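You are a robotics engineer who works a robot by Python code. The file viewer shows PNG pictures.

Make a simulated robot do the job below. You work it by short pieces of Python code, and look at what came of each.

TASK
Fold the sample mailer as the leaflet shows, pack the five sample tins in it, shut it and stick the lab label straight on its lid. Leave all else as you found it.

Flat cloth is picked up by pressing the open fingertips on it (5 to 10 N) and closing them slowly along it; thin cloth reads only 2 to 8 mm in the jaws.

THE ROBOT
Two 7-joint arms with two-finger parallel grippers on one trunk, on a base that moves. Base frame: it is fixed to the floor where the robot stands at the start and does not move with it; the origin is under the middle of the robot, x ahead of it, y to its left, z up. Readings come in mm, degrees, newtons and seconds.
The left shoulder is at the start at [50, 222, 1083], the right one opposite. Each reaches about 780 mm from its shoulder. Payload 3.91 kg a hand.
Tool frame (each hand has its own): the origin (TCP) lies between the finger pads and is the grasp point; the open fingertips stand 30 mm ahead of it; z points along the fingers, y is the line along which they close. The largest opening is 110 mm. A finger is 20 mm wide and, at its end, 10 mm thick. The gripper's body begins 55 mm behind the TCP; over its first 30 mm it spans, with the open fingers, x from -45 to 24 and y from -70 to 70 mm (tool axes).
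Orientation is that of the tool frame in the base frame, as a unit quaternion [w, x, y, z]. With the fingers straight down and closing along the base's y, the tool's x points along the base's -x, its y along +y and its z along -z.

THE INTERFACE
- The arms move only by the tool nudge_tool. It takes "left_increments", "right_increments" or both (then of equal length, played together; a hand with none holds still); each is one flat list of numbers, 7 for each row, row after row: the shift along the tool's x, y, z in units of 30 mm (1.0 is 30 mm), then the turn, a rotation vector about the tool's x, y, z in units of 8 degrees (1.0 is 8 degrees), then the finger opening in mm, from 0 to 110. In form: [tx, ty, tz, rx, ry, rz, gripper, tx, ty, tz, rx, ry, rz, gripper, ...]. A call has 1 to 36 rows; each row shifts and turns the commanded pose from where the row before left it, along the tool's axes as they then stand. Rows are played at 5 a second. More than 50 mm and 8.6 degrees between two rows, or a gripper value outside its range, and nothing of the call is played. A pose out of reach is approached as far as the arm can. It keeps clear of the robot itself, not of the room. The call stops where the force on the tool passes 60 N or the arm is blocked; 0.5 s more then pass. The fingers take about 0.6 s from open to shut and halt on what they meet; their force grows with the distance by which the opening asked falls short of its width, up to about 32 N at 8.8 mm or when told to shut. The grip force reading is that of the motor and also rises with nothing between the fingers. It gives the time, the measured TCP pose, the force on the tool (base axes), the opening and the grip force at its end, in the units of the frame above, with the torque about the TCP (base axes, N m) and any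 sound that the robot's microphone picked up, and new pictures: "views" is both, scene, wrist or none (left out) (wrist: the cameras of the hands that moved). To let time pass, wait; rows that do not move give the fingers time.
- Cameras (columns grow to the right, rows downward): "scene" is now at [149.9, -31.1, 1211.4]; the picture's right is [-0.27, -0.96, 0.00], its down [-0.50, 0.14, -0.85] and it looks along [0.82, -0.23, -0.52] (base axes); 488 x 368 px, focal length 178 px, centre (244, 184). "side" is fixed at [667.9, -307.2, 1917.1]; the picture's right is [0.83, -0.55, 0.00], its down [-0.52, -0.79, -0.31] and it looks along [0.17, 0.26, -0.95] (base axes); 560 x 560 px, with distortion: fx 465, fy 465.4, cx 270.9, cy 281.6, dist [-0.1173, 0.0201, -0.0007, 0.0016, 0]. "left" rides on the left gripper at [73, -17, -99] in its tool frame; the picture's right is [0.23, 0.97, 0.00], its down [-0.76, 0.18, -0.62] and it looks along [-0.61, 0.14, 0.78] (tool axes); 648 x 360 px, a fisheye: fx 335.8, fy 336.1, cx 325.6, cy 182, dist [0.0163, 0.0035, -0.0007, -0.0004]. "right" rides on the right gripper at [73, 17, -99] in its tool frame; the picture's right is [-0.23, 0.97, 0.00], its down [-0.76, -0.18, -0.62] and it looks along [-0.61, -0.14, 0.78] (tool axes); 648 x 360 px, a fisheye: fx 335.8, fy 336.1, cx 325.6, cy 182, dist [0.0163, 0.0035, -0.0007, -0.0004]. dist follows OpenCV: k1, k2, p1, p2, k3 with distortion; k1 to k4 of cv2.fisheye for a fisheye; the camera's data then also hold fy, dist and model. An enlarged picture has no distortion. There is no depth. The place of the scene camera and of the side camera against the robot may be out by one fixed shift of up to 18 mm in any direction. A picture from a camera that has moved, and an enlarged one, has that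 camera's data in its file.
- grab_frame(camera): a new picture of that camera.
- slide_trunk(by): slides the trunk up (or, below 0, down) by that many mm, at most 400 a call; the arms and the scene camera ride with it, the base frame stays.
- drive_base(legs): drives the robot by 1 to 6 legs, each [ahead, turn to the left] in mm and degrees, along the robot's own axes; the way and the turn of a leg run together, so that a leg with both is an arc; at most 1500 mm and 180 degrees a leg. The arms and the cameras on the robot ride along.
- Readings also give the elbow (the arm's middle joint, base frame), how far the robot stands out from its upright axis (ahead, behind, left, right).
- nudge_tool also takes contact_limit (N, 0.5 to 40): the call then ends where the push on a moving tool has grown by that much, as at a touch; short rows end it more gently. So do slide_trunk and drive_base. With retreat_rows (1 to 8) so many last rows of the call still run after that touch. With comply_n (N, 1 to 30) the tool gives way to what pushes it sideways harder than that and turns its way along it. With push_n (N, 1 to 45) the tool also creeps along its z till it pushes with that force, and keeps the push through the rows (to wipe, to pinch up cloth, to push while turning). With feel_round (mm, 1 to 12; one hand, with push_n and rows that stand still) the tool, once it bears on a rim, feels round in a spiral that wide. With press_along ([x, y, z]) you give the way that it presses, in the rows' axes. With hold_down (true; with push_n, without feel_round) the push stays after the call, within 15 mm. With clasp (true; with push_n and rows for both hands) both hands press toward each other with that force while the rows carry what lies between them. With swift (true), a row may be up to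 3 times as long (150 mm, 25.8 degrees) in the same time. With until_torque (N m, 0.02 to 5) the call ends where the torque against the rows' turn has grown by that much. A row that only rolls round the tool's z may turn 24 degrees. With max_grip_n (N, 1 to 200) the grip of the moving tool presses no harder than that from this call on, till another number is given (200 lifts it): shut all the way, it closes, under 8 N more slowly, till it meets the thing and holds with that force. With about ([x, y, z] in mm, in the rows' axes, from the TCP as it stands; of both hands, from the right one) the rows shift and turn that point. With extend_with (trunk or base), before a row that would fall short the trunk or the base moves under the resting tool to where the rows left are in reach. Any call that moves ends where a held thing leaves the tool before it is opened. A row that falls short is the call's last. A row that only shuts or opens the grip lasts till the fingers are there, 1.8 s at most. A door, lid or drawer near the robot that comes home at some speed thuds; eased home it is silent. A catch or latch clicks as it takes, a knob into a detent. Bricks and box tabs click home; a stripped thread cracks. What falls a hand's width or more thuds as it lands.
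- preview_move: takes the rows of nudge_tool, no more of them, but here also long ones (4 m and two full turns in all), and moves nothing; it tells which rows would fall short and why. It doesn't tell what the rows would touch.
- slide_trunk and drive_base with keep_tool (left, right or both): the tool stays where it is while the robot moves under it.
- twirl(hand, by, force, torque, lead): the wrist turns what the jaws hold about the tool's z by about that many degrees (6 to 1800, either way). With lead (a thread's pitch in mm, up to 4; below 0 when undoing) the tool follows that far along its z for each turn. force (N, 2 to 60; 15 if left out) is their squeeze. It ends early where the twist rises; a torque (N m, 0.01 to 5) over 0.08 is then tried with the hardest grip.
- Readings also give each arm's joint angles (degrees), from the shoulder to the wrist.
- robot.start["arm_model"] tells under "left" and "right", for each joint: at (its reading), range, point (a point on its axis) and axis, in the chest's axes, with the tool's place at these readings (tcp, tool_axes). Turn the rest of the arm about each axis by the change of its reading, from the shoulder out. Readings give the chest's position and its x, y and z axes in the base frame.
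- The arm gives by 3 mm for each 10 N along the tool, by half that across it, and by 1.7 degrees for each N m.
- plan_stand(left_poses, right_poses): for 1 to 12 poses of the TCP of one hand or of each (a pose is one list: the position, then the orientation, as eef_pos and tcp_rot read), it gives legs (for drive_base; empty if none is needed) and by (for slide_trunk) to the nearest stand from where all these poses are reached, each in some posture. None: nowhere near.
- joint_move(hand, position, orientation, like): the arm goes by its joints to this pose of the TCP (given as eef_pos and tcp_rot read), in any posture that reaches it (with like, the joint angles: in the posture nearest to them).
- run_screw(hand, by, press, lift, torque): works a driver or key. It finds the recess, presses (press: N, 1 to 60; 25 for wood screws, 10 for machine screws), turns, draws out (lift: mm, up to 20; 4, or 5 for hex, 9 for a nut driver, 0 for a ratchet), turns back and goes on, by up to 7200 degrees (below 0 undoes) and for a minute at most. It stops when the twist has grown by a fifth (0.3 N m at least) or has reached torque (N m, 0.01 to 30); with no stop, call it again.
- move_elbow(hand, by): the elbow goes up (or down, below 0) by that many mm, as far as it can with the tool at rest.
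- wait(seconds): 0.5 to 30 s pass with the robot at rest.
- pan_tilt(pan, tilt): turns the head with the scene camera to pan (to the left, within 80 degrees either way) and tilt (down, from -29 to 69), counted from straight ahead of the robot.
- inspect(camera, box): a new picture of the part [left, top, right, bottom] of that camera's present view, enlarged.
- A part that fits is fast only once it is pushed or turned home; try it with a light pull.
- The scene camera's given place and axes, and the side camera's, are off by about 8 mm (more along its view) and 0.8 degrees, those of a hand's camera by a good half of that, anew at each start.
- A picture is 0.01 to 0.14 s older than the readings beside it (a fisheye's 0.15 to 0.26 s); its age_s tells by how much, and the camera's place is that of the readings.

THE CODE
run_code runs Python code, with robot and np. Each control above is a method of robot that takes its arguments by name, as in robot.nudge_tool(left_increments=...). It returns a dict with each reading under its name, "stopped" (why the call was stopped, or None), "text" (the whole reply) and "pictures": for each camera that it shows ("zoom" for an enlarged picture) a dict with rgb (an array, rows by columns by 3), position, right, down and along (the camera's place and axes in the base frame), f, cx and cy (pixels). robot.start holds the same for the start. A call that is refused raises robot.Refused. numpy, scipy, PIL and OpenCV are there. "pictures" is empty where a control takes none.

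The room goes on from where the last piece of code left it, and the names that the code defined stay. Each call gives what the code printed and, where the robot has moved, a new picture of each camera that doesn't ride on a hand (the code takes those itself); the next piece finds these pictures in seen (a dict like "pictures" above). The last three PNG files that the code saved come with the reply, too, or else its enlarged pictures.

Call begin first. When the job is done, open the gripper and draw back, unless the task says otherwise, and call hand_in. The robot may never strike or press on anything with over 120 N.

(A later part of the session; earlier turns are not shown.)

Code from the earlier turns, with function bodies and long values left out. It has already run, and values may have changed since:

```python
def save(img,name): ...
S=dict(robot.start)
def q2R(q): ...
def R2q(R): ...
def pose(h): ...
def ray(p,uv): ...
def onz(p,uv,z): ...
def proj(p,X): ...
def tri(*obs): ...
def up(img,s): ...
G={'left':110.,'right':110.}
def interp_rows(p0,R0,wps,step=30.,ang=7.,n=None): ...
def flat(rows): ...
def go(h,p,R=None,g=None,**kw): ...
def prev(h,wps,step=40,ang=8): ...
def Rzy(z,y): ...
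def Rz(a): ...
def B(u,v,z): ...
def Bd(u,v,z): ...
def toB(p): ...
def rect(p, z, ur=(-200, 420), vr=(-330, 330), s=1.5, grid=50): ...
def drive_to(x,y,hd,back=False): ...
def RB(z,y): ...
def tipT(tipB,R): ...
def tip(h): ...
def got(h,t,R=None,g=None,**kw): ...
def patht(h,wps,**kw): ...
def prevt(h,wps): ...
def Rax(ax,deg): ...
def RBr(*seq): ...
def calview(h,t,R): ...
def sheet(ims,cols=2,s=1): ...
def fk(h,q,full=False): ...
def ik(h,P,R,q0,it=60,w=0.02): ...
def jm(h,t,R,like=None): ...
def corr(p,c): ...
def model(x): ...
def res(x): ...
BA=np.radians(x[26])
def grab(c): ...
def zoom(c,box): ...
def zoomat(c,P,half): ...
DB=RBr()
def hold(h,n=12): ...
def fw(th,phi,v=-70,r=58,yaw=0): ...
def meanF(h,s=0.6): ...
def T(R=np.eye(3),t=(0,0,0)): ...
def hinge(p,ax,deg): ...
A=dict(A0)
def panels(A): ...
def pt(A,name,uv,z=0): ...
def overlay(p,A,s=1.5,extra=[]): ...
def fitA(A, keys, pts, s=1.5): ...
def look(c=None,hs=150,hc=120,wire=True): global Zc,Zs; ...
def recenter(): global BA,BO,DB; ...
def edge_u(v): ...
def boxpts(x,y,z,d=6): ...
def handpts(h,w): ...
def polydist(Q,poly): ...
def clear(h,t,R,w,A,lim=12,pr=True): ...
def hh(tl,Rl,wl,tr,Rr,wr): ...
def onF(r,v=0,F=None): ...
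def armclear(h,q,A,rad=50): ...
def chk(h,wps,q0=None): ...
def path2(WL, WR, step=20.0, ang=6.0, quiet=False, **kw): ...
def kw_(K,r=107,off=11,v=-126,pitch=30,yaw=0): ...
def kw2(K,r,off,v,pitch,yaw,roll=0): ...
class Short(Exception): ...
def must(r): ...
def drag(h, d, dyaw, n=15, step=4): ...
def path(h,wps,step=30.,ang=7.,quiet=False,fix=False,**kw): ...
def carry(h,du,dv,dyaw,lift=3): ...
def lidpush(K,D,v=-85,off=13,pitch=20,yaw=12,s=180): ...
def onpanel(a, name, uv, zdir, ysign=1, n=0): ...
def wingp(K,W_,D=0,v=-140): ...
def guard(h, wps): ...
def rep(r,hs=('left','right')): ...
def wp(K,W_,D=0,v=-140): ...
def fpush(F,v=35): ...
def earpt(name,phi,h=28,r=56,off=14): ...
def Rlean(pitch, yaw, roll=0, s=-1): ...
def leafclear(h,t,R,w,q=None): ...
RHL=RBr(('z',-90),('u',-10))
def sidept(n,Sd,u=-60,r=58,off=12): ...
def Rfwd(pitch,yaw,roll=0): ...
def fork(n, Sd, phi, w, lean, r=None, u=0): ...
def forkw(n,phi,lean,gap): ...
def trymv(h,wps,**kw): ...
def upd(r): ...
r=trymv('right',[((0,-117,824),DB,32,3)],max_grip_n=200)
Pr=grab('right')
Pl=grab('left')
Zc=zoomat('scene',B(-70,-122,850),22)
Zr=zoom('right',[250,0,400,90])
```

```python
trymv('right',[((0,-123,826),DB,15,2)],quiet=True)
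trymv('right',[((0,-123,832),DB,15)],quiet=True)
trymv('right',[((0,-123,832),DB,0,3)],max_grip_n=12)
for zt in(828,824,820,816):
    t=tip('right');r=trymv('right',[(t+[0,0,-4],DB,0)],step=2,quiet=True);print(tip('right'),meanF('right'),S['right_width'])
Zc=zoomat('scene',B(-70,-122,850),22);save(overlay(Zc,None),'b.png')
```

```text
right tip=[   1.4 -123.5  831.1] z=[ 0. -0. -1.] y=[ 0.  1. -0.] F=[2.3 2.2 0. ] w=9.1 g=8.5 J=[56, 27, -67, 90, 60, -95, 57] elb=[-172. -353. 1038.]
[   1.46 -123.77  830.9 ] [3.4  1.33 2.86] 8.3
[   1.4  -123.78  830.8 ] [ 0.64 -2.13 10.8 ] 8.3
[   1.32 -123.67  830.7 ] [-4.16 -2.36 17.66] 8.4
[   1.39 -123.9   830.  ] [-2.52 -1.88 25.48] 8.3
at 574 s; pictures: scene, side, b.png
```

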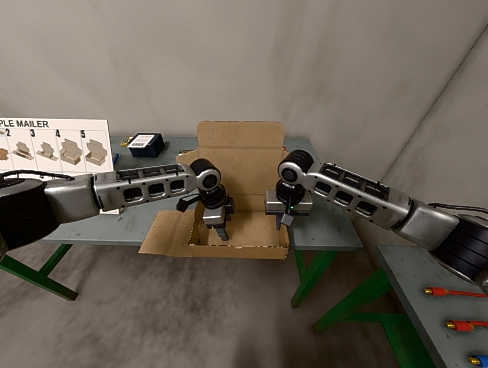

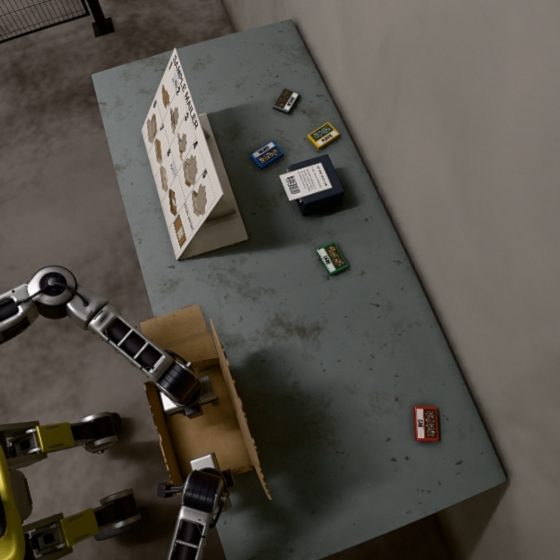

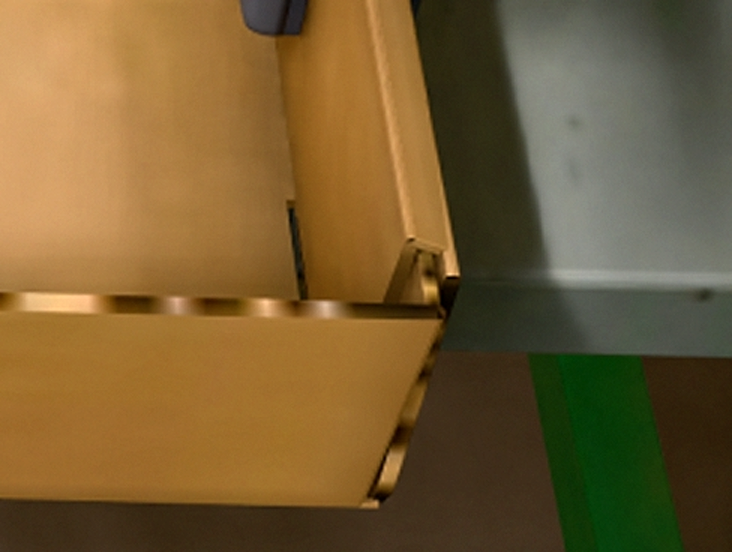

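```python
def rows_still(h,g,n=3,**kw):
    G[h]=g;r=upd(robot.nudge_tool(**{h+'_increments':[0,0,0,0,0,0,g]*n},**kw));rep(r,(h,));return r
rows_still('right',0,3,max_grip_n=6)
Z1=zoomat('scene',B(-70,-122,850),22)
rows_still('right',0,3,max_grip_n=3)
Z2=zoomat('scene',B(-70,-122,850),22)
rows_still('right',18,3)
Z3=zoomat('scene',B(-70,-122,850),22)
save(sheet([z['rgb'] for z in(Z1,Z2,Z3)],3),'b.png')
```

```text
right tip=[   1.3 -124.   829.8] z=[-0. -0. -1.] y=[-0.  1. -0.] F=[-1.3 -2.  25.1] w=8.3 g=20.5 J=[56, 27, -67, 89, 60, -94, 56] elb=[-170. -352. 1036.]
 right tip=[   1.3 -124.   829.8] z=[-0. -0. -1.] y=[-0.  1. -0.] F=[-2.1 -1.7 24.1] w=8.3 g=20.9 J=[56, 27, -67, 89, 60, -94, 56] elb=[-170. -352. 1036.]
 right tip=[   1.3 -123.6  830.3] z=[ 0.  0. -1.] y=[0. 1. 0.] F=[-0.6  1.6  0.5] w=18.7 g=0.5 J=[56, 27, -67, 89, 60, -95, 56] elb=[-170. -353. 1036.]
at 577 s; pictures: scene, side, b.png
```

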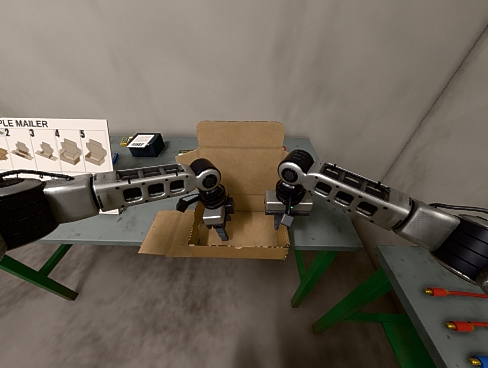

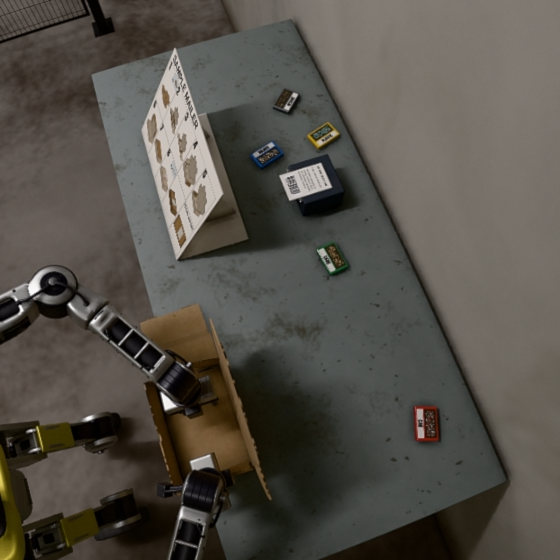

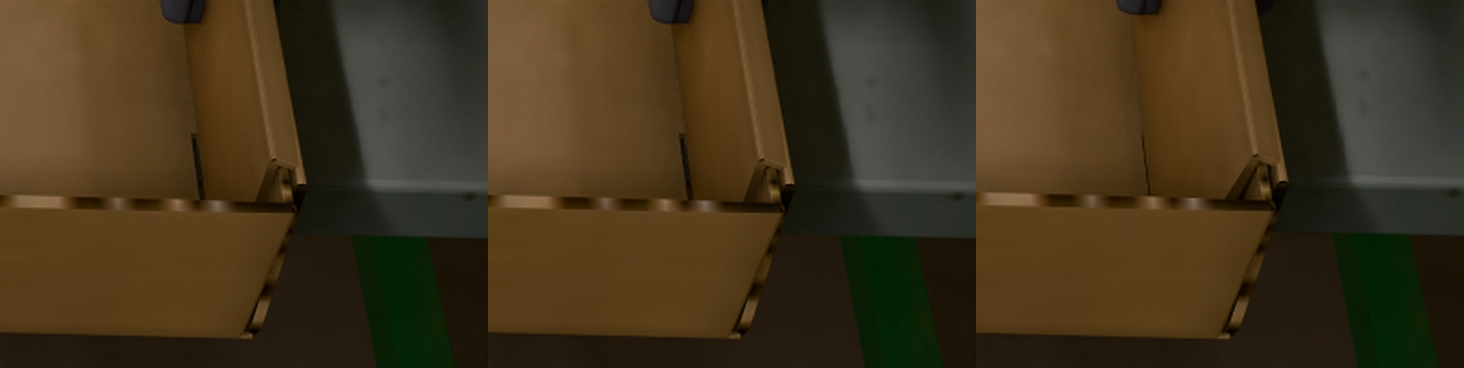

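```python
RT=RBr(('v',30));print((Rz(BA).T@RT)[:,2])
A.update(MR=60,IR=110)
clear('right',(-55,-122,820),RT,12,A)
guard('right',[((-55,-120,838),RT),((-55,-122,815),RT)])
trymv('right',[((-25,-120,836),RBr(('v',12)),24),((-55,-120,840),RT,24)],step=6,ang=3,max_grip_n=200)
trymv('right',[((-55,-122.5,838),RT,11,3)],fix=True)
r=trymv('right',[((-55,-122.5,812),RT,11)],step=2,contact_limit=12)
Zc=zoomat('scene',B(-40,-122,860),45);save(overlay(Zc,None),'b.png');print(meanF('right'))
```

```text
[-0.5   0.   -0.87]
   clear right [ -55 -122  820] [('fing', 'base', 12), ('fing', 'FR', 3), ('fing', 'SR', 0), ('fing', 'IR', -1), ('body', 'D', -1), ('body', 'T', 0), ('body', 'KR', -1), ('body', 'SR', 0), ('body', 'IR', -1), ('body', 'WR', -1)]
   [ -55 -120  838] [  57   19  -65   70   79 -111   50] e 0 elb [-159. -314. 1037.]
   [ -55 -122  815] [  56   18  -66   67   77 -109   47] e 0 elb [-162. -311. 1030.]
   margins [113  41  81  59  85   4 118] min elbow z 1030
 right tip=[ -55.4 -119.4  828.3] z=[-0.51  0.   -0.86] y=[-0.  1.  0.] F=[1.2 1.5 1.8] w=23.9 g=0.0 J=[60, 20, -72, 68, 85, -106, 49] elb=[-150. -316. 1047.]
   ERR [ -0.19   0.57 -11.88] 0.6
 right tip=[ -53.7 -121.4  837.5] z=[-0.5   0.01 -0.87] y=[0.01 1.   0.  ] F=[-2.4 -0.4 -1. ] w=11.4 g=2.3 J=[63, 22, -75, 70, 88, -105, 51] elb=[-148. -323. 1060.]
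 right tip=[ -53.  -122.3  835.2] z=[-0.5   0.01 -0.87] y=[0.01 1.   0.  ] F=[-0.1  0.9 -1.3] w=11.2 g=1.5 J=[63, 22, -75, 70, 88, -104, 50] elb=[-149. -325. 1058.]
  STOP: stopped in row 4 (right hand): the held thing left the tool; the commanded pose is now the measured one
   ERR [ 1.93 -0.   23.22] 0.5
 right tip=[ -51.3 -124.8  823.2] z=[-0.48  0.01 -0.88] y=[0.01 1.   0.01] F=[1.4 1.1 4.2] w=11.1 g=1.0 J=[62, 22, -76, 70, 86, -103, 49] elb=[-147. -325. 1054.]
  STOP: stopped in row 11 (right hand): the force on the tool changed by as much as was asked; the commanded pose now lies on the row's li
   ERR [ 3.11 -2.59 11.52] 1.5
[1.7  0.42 4.27]
at 586 s; pictures: scene, side, b.png
```

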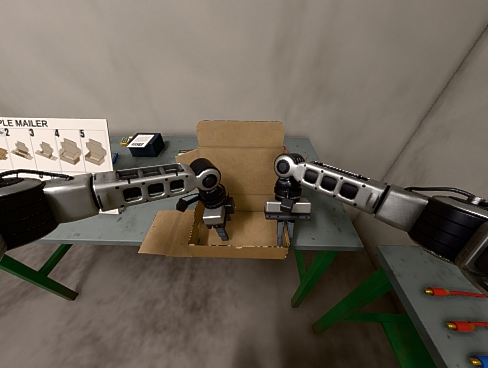

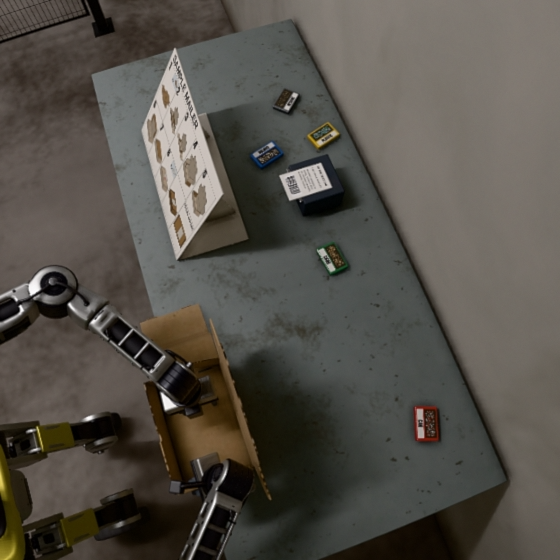

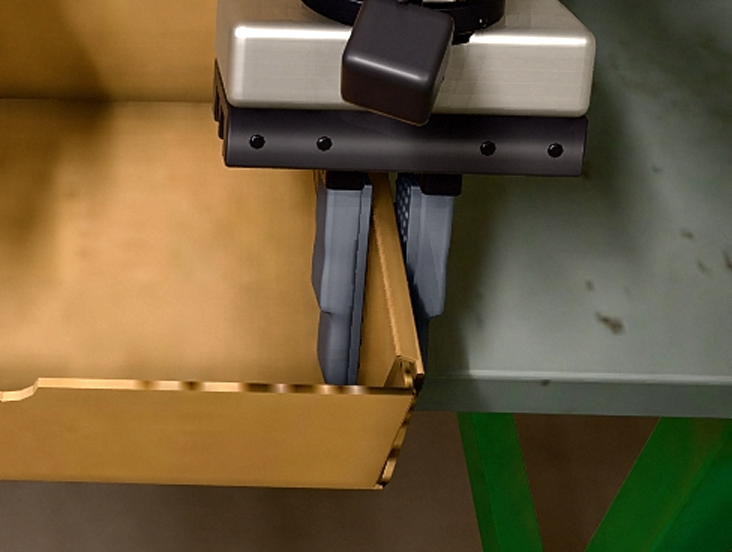

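```python
def rel(h,d,n=2,g=None,**kw):
    # shift of the commanded pose by d (box axes)
    R=pose(h)[1];t=R.T@Bd(*d)/30/n
    if g is not None: G[h]=g
    return upd(robot.nudge_tool(**{h+'_increments':flat([[*t,0,0,0,G[h]]]*n)},**kw))
ims=[]
for i in range(7):
    r=rel('right',(0,0.4 if i<3 else 0,-2));F=meanF('right');print(tip('right'),F,S['right_width'],S['right_grip_force'],r['stopped'])
    if i%2==0: ims.append(zoomat('scene',B(-70,-122,860),16)['rgb'])
    if F[2]>33: break
ims.append(zoomat('scene',B(-70,-122,860),16)['rgb'])
save(sheet(ims[-3:],3),'b.png')
```

```text
[ -52.85 -122.93  823.66] [ 1.28 -1.45  8.43] 11.0 0.1 None
[ -52.51 -123.07  823.31] [-0.27 -2.07  9.16] 11.0 0.1 None
[ -51.87 -123.52  819.88] [-2.28 -3.7  13.56] 10.9 0.7 None
[ -51.9  -122.43  819.27] [-4.96 -6.71 16.87] 10.7 1.3 None
[ -51.12 -122.23  819.56] [-4.16 -4.73 19.95] 10.7 0.9 None
[ -50.26 -122.91  817.57] [-5.51 -5.72 22.14] 10.7 1.3 None
[ -48.88 -123.68  817.49] [-7.27 -6.19 25.03] 10.8 1.6 None
at 594 s; pictures: scene, side, b.png
```

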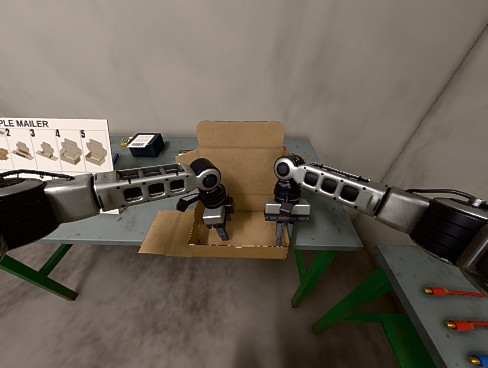

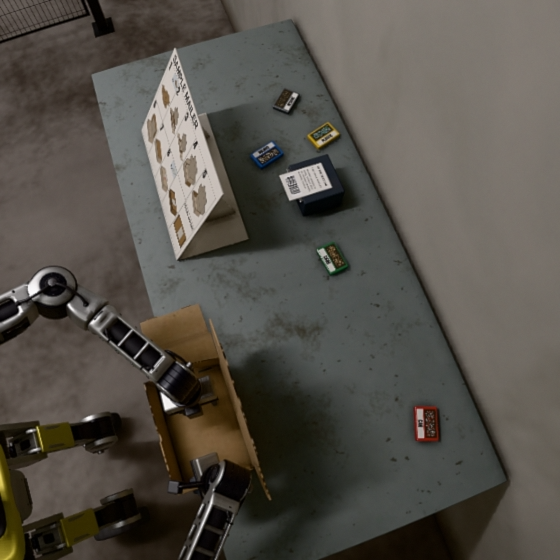

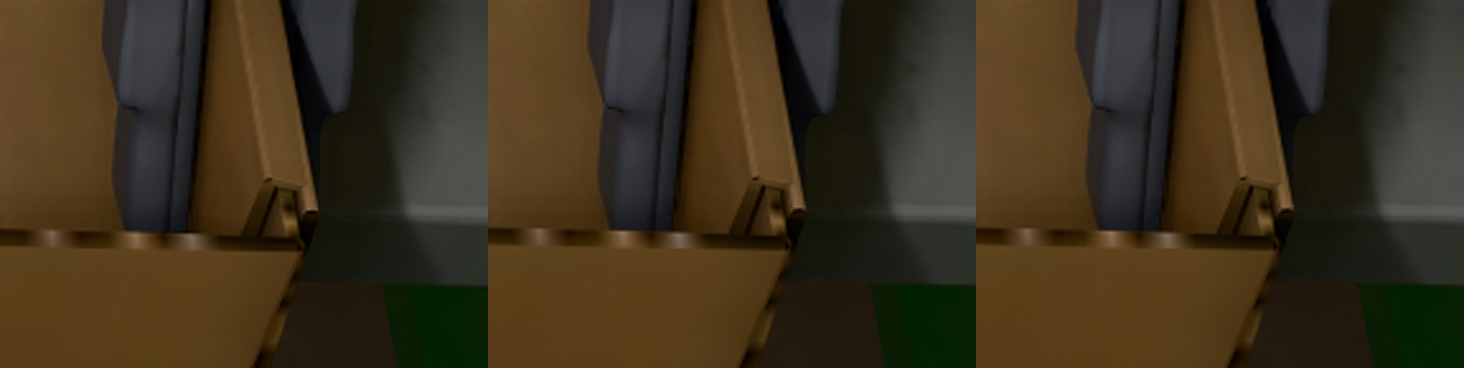

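```python
ims=[]
r=rows_still('right',7.5,4);ims.append(zoomat('scene',B(-70,-122,860),16)['rgb'])
r=rows_still('right',4,4);ims.append(zoomat('scene',B(-70,-122,860),16)['rgb'])
print(r['text'][:900])
save(sheet(ims,2),'b.png')
Zr=grab('right');save(overlay(Zr,None),'c.png')
```

```text
right tip=[ -48.9 -123.9  817.4] z=[-0.45  0.01 -0.89] y=[-0.    1.    0.01] F=[-4.3 -5.6 23.8] w=9.8 g=16.4 J=[61, 22, -76, 70, 84, -101, 49] elb=[-149. -326. 1052.]
 right tip=[ -48.8 -124.   817.4] z=[-0.45  0.01 -0.89] y=[-0.    1.    0.01] F=[-5.8 -5.  22.8] w=9.7 g=19.5 J=[61, 22, -76, 70, 84, -101, 49] elb=[-149. -326. 1052.]
t: 596.2
left_eef_pos: [564.0, -165.4, 833.9]
left_tcp_rot: [0.054, 0.79, 0.607, -0.067]
left_ft_force: [2.4, 3.8, 27.7]
left_mean force: [2.5, 3.21, 27.25]
left_still pressing with: 28
left_wrist_torque: [0.4, 0.38, 0.05]
left_width: 59.6
left_grip_force: 0.4
left_joint angles: [69.2, 21.8, -90.7, 78.8, 78.2, -70.1, -35.2]
left_elbow: [466.5, 125.3, 1084.4]
right_eef_pos: [478.9, -317.8, 844.2]
right_tcp_rot: [-0.23, 0.119, 0.965, 0.032]
right_ft_force: [-6.8, -3.4, 22.8]
right_mean force: [-6.34, -3.65, 23.08]
right_wrist_torque: [-0.43, -1.7, -0.02]
right_width: 9.7
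right_grip_force: 19.5
right_joint angles: [61.1, 21.8, -75.6, 70.3, 84.4, -101.3, 49.3]
right_elbow: [318.8, -485.6, 1051.5]
right joints allow a turn about the tool's z of: [120.0, -220.0]
trunk travel left (down, up): [-427.0, 56.0]
robot x, y, heading: [91.6, -112.2, -12.3]
stands out: [565.0, 293.0, 376.0, 385.0]
ches
at 596 s; pictures: scene, side, b.png, c.png
```

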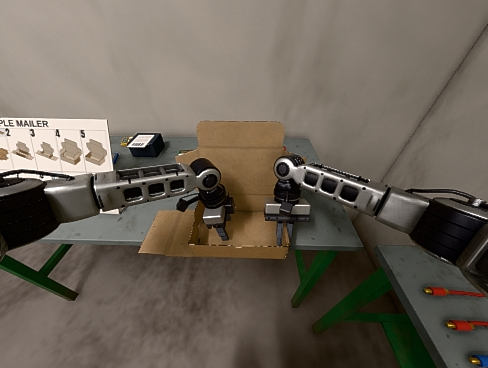

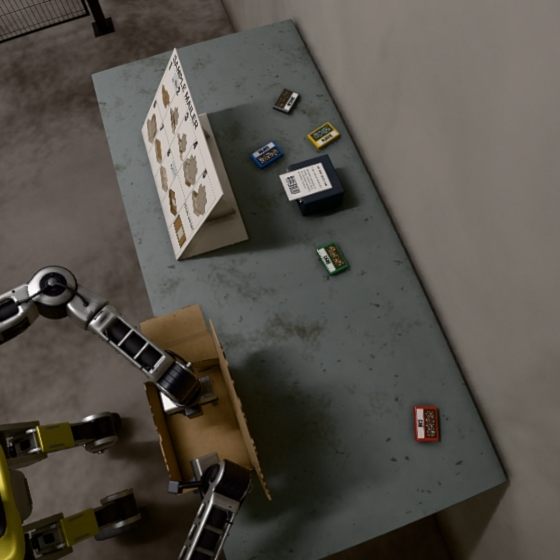

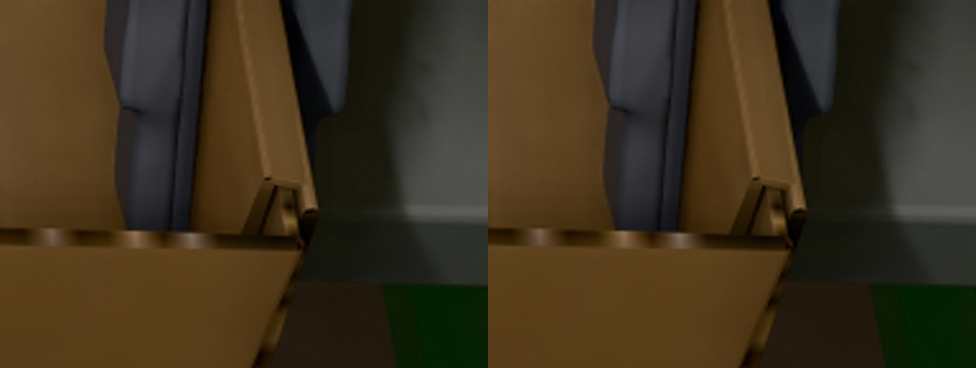

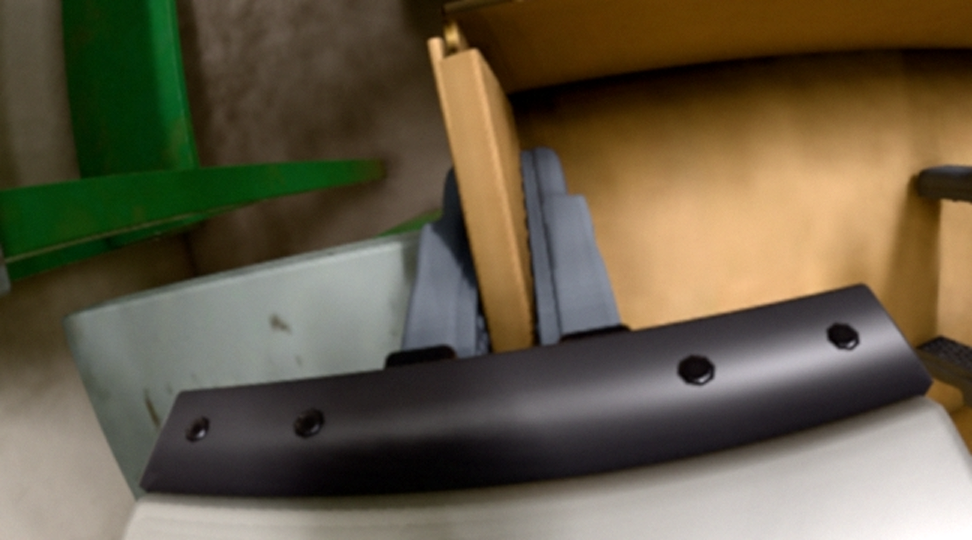

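```python
rows_still('right',11,3)
r=rel('right',(0,0,18),n=6);rep(r,('right',))
trymv('right',[((-50,-116,850),RT,36)],step=5)
Zc=zoomat('scene',B(-40,-115,830),35);save(overlay(Zc,None),'b.png')
Zr=grab('right');save(overlay(Zr,None),'c.png')
```

```text
right tip=[ -48.8 -123.6  817.5] z=[-0.45  0.01 -0.89] y=[0.   1.   0.01] F=[-5.  -5.8 23.4] w=11.4 g=0.8 J=[61, 22, -76, 70, 84, -101, 49] elb=[-149. -326. 1052.]
 right tip=[ -52.5 -122.9  824.7] z=[-0.5   0.   -0.87] y=[0. 1. 0.] F=[-0.3 -1.6  0.3] w=10.9 g=0.7 J=[62, 21, -75, 69, 86, -104, 49] elb=[-148. -325. 1054.]
 right tip=[ -49.7 -114.7  850.9] z=[-0.5  -0.   -0.87] y=[-0.  1.  0.] F=[-0.4  0.5 -0.1] w=36.5 g=0.2 J=[66, 21, -78, 70, 92, -104, 51] elb=[-140. -319. 1073.]
at 601 s; pictures: scene, side, b.png, c.png
```

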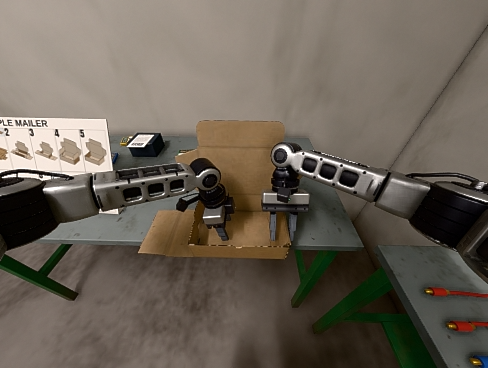

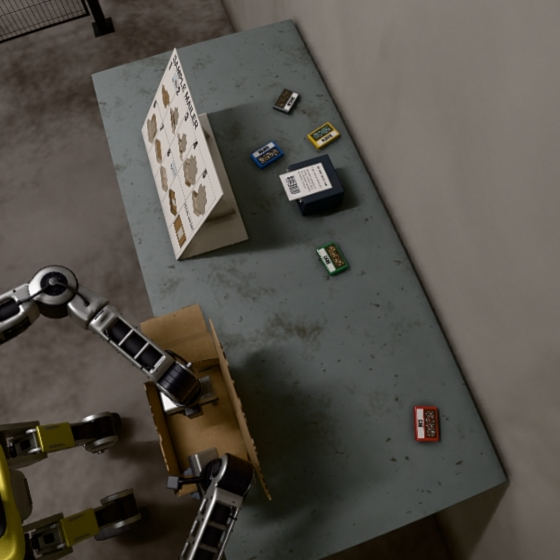

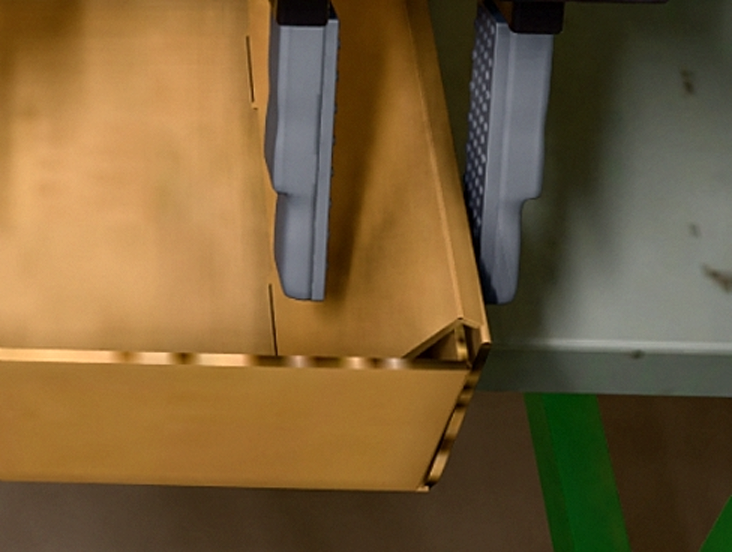

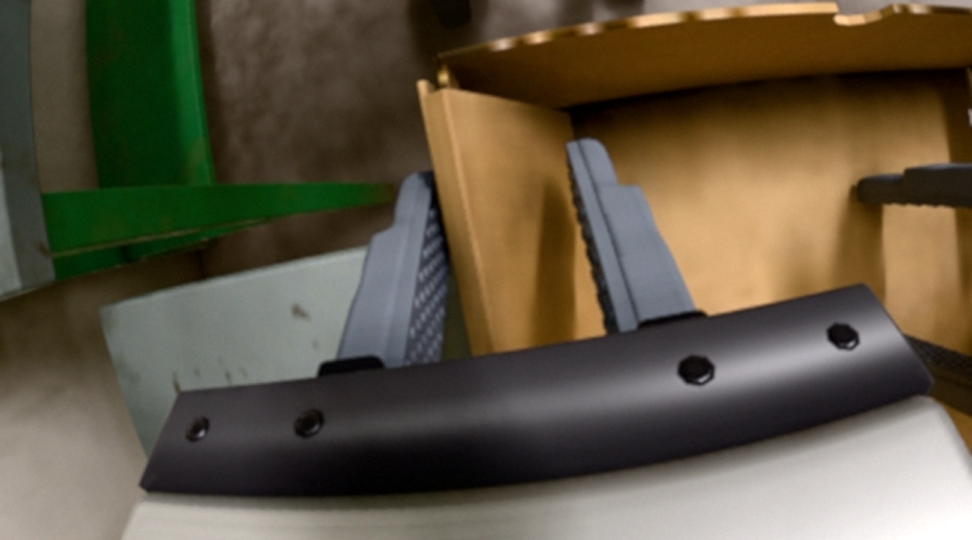

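```python
trymv('right',[((-52,-118,838),RT,26),((-53,-122,834),RT,16),((-54,-124,832),RT,11,2)],step=3,quiet=True)
trymv('right',[((-54,-124,823),RT,11)],step=2)
ims=[]
for i in range(16):
    F=np.array(S['right_ft_force'])@Rz(BA)
    r=rel('right',(float(np.clip(F[0]*0.15,-1.2,1.2)),float(np.clip(F[1]*0.1,-.6,.6)),-2.5));F=meanF('right',0.5);print(np.round(tip('right'),1),F,S['right_width'],S['right_grip_force'],r['stopped'])
    if F[2]>20: ims.append(zoomat('scene',B(-70,-122,860),16)['rgb'])
    if F[2]>43 or r['stopped']: break
save(sheet([ims[0],ims[len(ims)//2],ims[-1]],3),'b.png')
```

```text
right tip=[ -52.3 -123.7  822.8] z=[-0.49  0.   -0.87] y=[0. 1. 0.] F=[-2.1 -0.8  5.2] w=11.3 g=0.1 J=[64, 22, -79, 69, 89, -102, 49] elb=[-146. -323. 1063.]
[ -52.2 -123.7  823.6] [ 0.16 -0.25  8.11] 11.3 0.2 None
[ -53.3 -123.3  822. ] [-0.04 -0.52  9.65] 11.3 0.0 None
[ -52.6 -123.2  819.1] [-1.84 -0.69 12.62] 11.3 0.0 None
  SOUND: heard: click, click
[ -51.  -123.4  818.1] [-4.65 -0.05 16.1 ] 11.3 0.1 None
[ -51.5 -122.9  818.3] [-1.4  -2.01 19.71] 11.4 0.3 None
[ -50.8 -123.8  815.2] [-0.74 -0.87 23.6 ] 11.0 0.4 None
[ -50.1 -123.   815.2] [-0.56 -1.76 28.01] 11.1 0.4 None
[ -48.8 -122.8  815.8] [-1.26 -4.54 31.93] 11.3 1.6 None
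[ -48.3 -122.8  815.1] [-1.72 -3.25 35.79] 11.3 1.2 None
[ -48.4 -123.3  813.4] [-0.13 -1.35 36.12] 11.3 0.8 None
[ -47.9 -122.8  813.2] [-2.02 -4.16 40.4 ] 11.4 1.7 None
[ -47.2 -122.5  812.6] [ 1.41 -4.43 44.02] 11.4 1.2 None
at 618 s; pictures: scene, side, b.png
```

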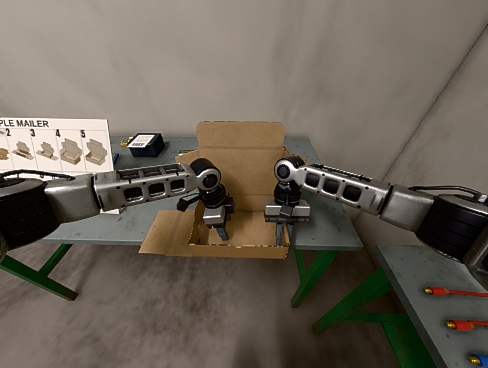

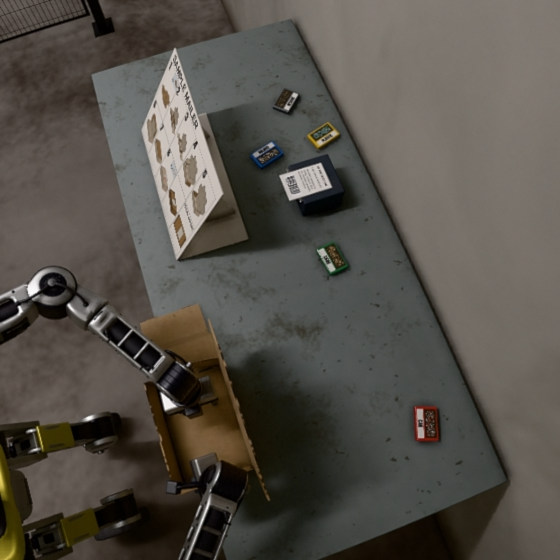

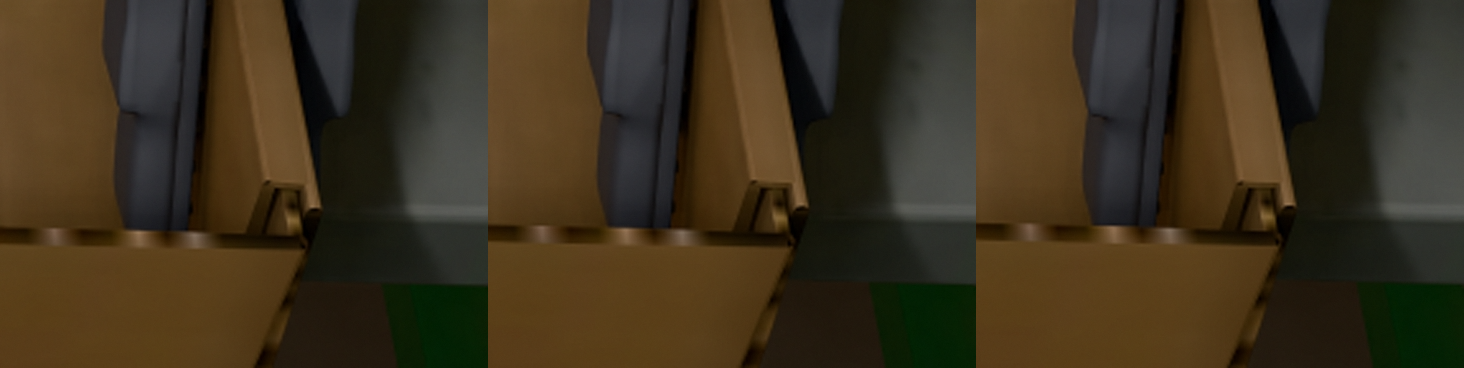

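```python
HEARD=[]
def upd(r):
    for k,v in r.items():
        if k not in('pictures','text'): S[k]=v
    for l in r['text'].split('\n'):
        if l.startswith('heard') or 'leant' in l: print('  SOUND:',l);HEARD.append(l)
    return r
r=rel('right',(0,0,32),n=8);rep(r,('right',))
trymv('right',[((-50,-122,840),RT,34),((-45,-122,900),RT,34)],step=8,fix=True)
must(trymv('right',[((-30,-170,925),RBr(('u',12)),40)],quiet=True))
A.update(MR=90,IR=90,SR=90,K=87,F=88,FR=90)
look(c=(0,0,860),hs=110,hc=90)
```

```text
right tip=[ -55.8 -125.3  822.4] z=[-0.5   0.   -0.87] y=[-0.  1.  0.] F=[ 1.4  4.  -1.9] w=11.8 g=2.5 J=[63, 22, -78, 70, 89, -102, 49] elb=[-145. -326. 1060.]
 right tip=[ -44.9 -122.7  899.9] z=[-0.5   0.   -0.86] y=[0. 1. 0.] F=[-0.3 -0.8 -0.2] w=33.8 g=0.1 J=[75, 23, -84, 72, 100, -105, 53] elb=[-131. -333. 1115.]
at 624 s; pictures: scene, side, a.png, b.png
```

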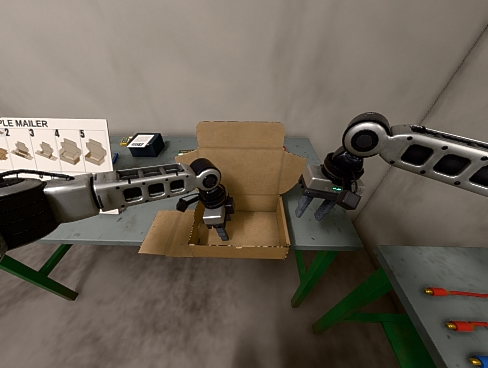

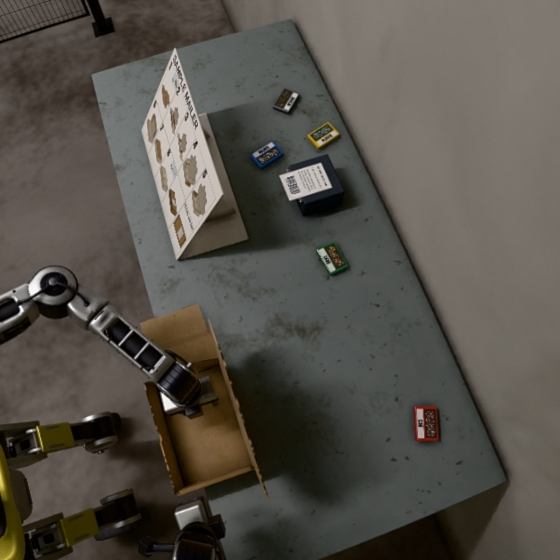

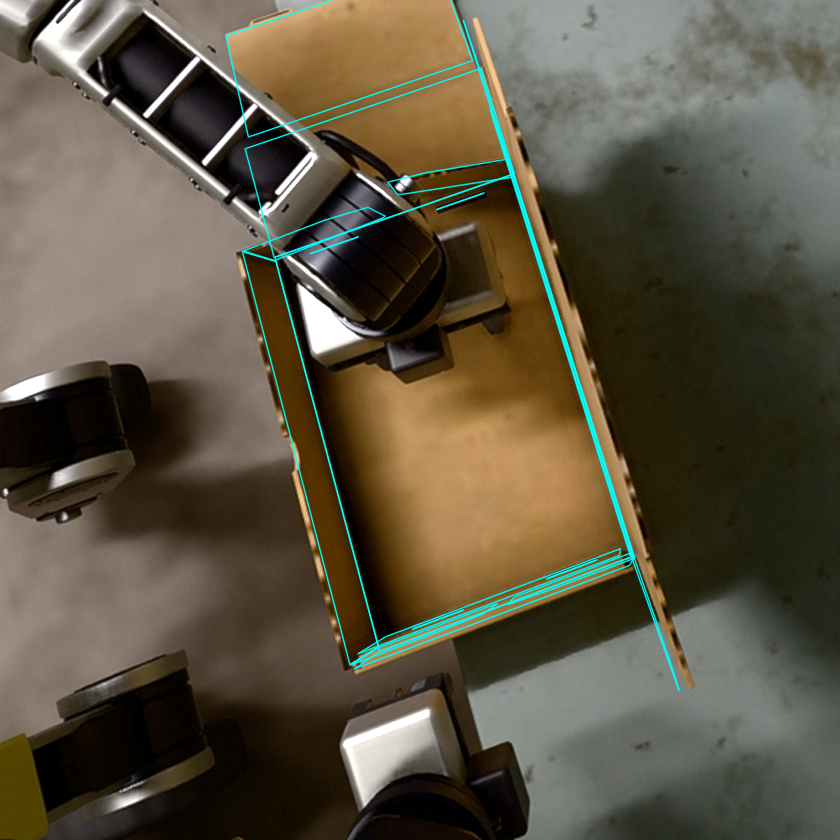

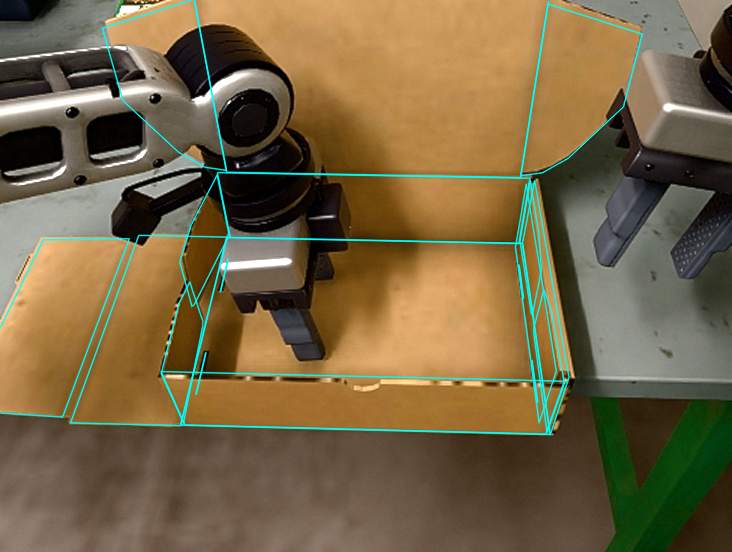

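```python
A.update(K=85,F=86)
r=rel('left',(0,0,25),n=4);rep(r,('left',))
must(patht('left',[((8,50,915),RHL,60),((-10,170,930),RBr(('z',-60),('u',-10)),0)],quiet=True,fix=True))
RHR=RBr(('z',90),('u',10))
must(patht('right',[((5,-80,925),RBr(('z',60),('u',10)),60),((8,-52,900),RHR,60),((8,-47,830),RHR,60)],quiet=True,fix=True))
patht('right',[((8,-47,809),RHR,60)],step=5,quiet=True);hold('right',28)
def Rfl(pitch,yaw): return Rfwd(pitch,-yaw)
W=[((-60,220,880),RBr(('z',-40),('v',-25))),((-110,195,845),Rfl(35,22)),((-112,195,778),Rfl(25,20)),(sidept('L',-17,u=-62,r=52),Rfl(25,18))]
W2=[(sidept('L',s,r=52),Rfl(25,ya)) for s,ya in((20,18),(45,22),(70,28),(92,32))]
guard('left',W+W2);print(edge_u(180))
look(c=(0,80,850),hs=110,hc=100)
```

```text
left tip=[  5.8  40.4 814.5] z=[-0.   -0.17 -0.99] y=[ 1.   -0.02  0.  ] F=[ 0.2 -0.3  0.1] w=59.7 g=0.1 J=[70, 23, -90, 82, 78, -71, -34] elb=[-158.  309. 1092.]
 right tip=[  8.5 -44.7 805.9] z=[-0.    0.17 -0.99] y=[-1. -0.  0.] F=[-3.8 -8.2 26.4] w=59.2 g=0.1 J=[67, 21, -88, 80, 75, -72, -30] elb=[-139. -323. 1073.]
   [-60 220 880] [ 68  64 -90 129  46 -71  30] e 0 elb [-293.  467. 1133.]
   [-110  195  845] [ 34  77 -91 134 -28 -40  92] e 0 elb [-381.  490. 1116.]
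   [-112  195  778] [ 21  66 -90 116 -63 -45 118] e 0 elb [-378.  469. 1058.]
   [-62. 172. 775.] [ 26  59 -88 112 -52 -44 110] e 0 elb [-351.  449. 1033.]
   [-60. 179. 808.] [ 29  63 -88 118 -47 -44 106] e 0 elb [-354.  462. 1054.]
   [-60. 171. 830.] [ 32  66 -88 122 -44 -40 103] e 0 elb [-355.  469. 1069.]
   [-60. 155. 846.] [ 35  68 -88 124 -41 -34 100] e 0 elb [-353.  473. 1079.]
   [-60. 136. 854.] [ 38  67 -89 124 -38 -31  96] e 0 elb [-345.  471. 1079.]
   margins [87 70 55  8 83 37 54] min elbow z 1033
-39.19164848861248
at 635 s; pictures: scene, side, a.png, b.png
```

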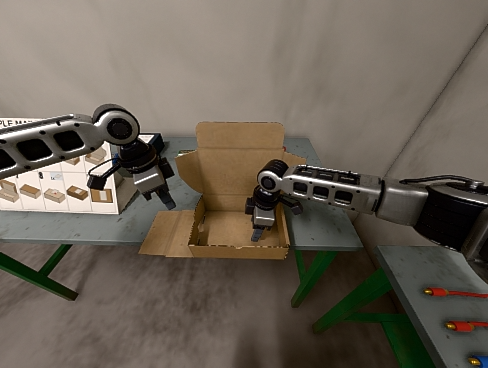

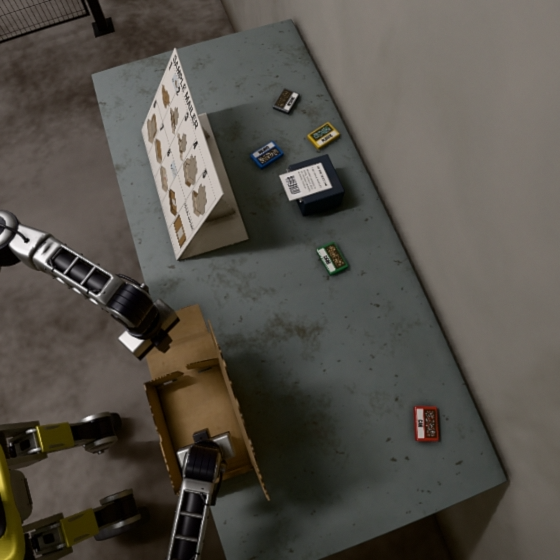

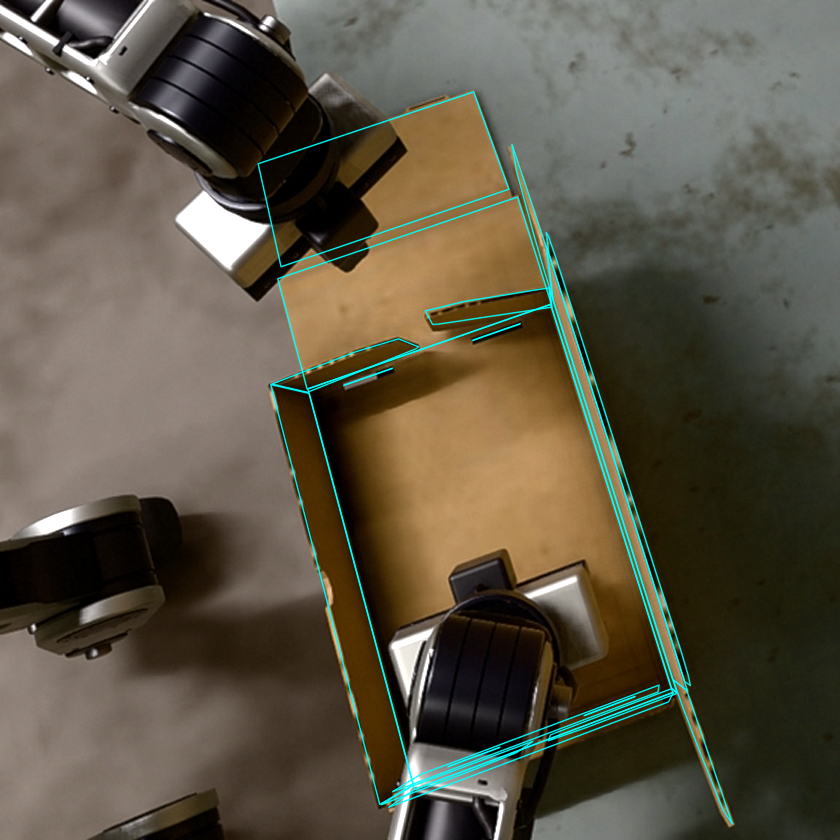

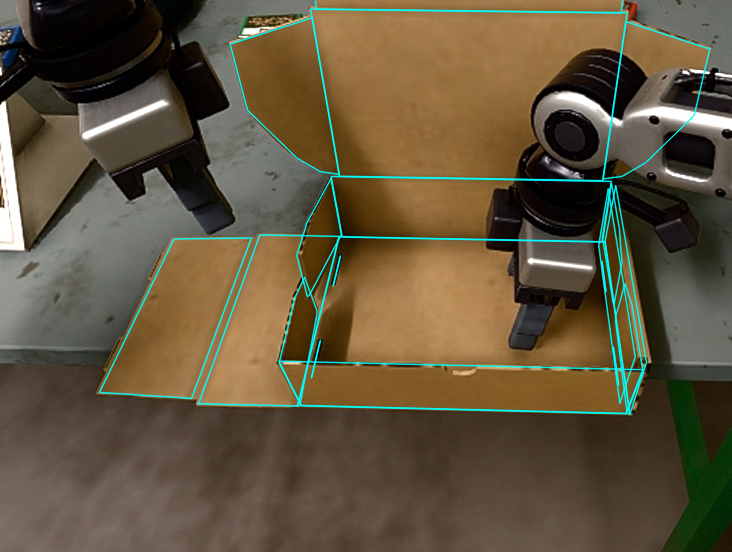

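```python
for f,ya in((70,-14),(136,-28)): clear('left',earpt('KL',f),Rlean(41,ya,s=1),0,dict(A,KL=max(f,80)))
print(hh(earpt('KL',136),Rlean(41,-28,s=1),0,tip('right'),pose('right')[1],60))
must(patht('left',[((10,200,890),Rlean(50,-14,s=1),0),(earpt('KL',62)+[0,8,5],Rlean(41,-14,s=1),0)],quiet=True,fix=True))
for f,ya in((80,-16),(100,-21),(120,-25),(136,-28)):
    must(patht('left',[(earpt('KL',f),Rlean(41,ya,s=1),0)],step=5,ang=3,quiet=True))
print(meanF('left'))
must(patht('left',[(earpt('KL',f),Rlean(41,ya,s=1),0) for f,ya in((120,-25),(100,-21),(85,-17),(70,-14))],step=4,ang=3,quiet=True))
must(patht('left',[(tip('left')+[-5,30,20],None,0),(*W[0],0)],quiet=True))
A.update(KL=89)
look(c=(0,100,850),hs=70,hc=70)
```

```text
clear left [ 37. 156. 834.] [('fing', 'KL', 12)]
   clear left [ 36.  93. 834.] [('fing', 'FL', 11), ('fing', 'KL', 4)]
112
[-0.05  1.6  -0.53]
at 653 s; pictures: scene, side, a.png, b.png
```

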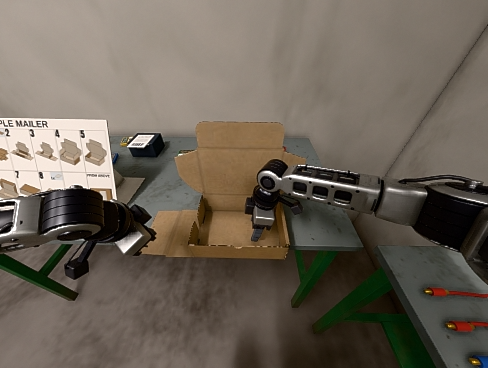

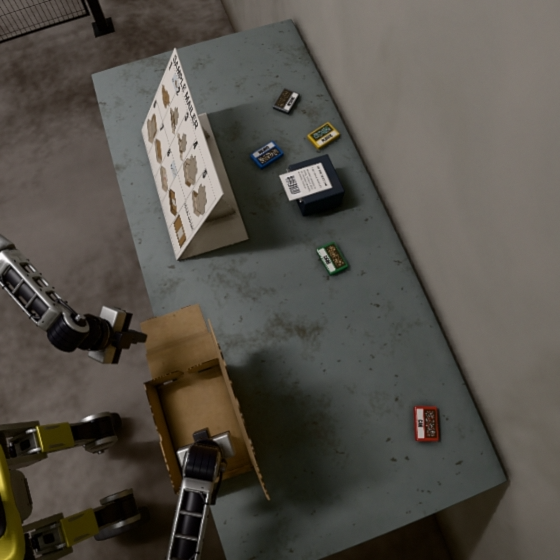

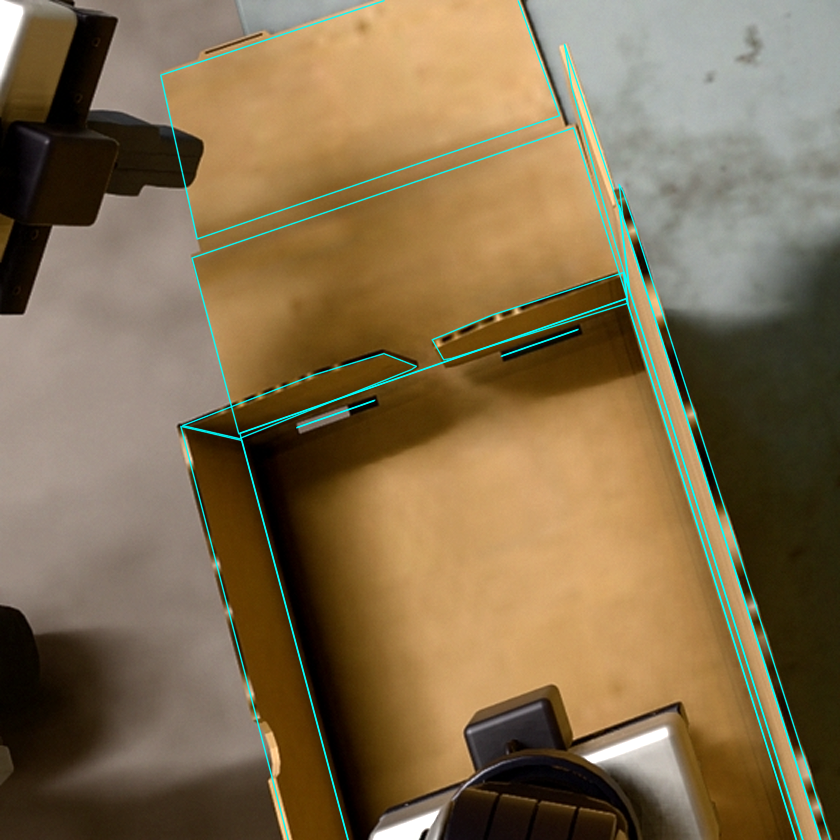

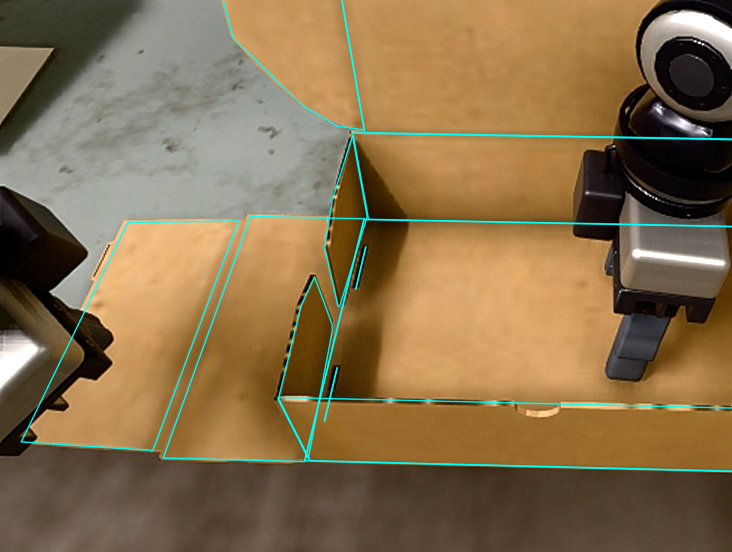

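```python
must(patht('left',[(*W[1],0)],fix=True,quiet=True))
must(patht('left',[(*W[2],0),(*W[3],0)],step=10,contact_limit=4,quiet=True))
for s,ya in((0,18),(20,18),(45,22),(65,26),(80,30),(89,32)):
    must(patht('left',[(sidept('L',s,u=-61,r=52,off=13),Rfl(25,ya),0)],step=5,ang=3,quiet=True));F=meanF('left');print(s,F)
    if np.linalg.norm(F)>10: break
A.update(SL=s)
look(c=(0,100,860),hs=70,hc=70)
```

```text
0 [-0.89 -0.19 -1.44]
20 [-0.69 -1.61 -3.32]
45 [-0.28  1.   -1.84]
65 [ 0.13  1.3  -2.95]
80 [ 0.57  1.21 -1.49]
89 [ 0.25  1.86 -1.34]
at 671 s; pictures: scene, side, a.png, b.png
```

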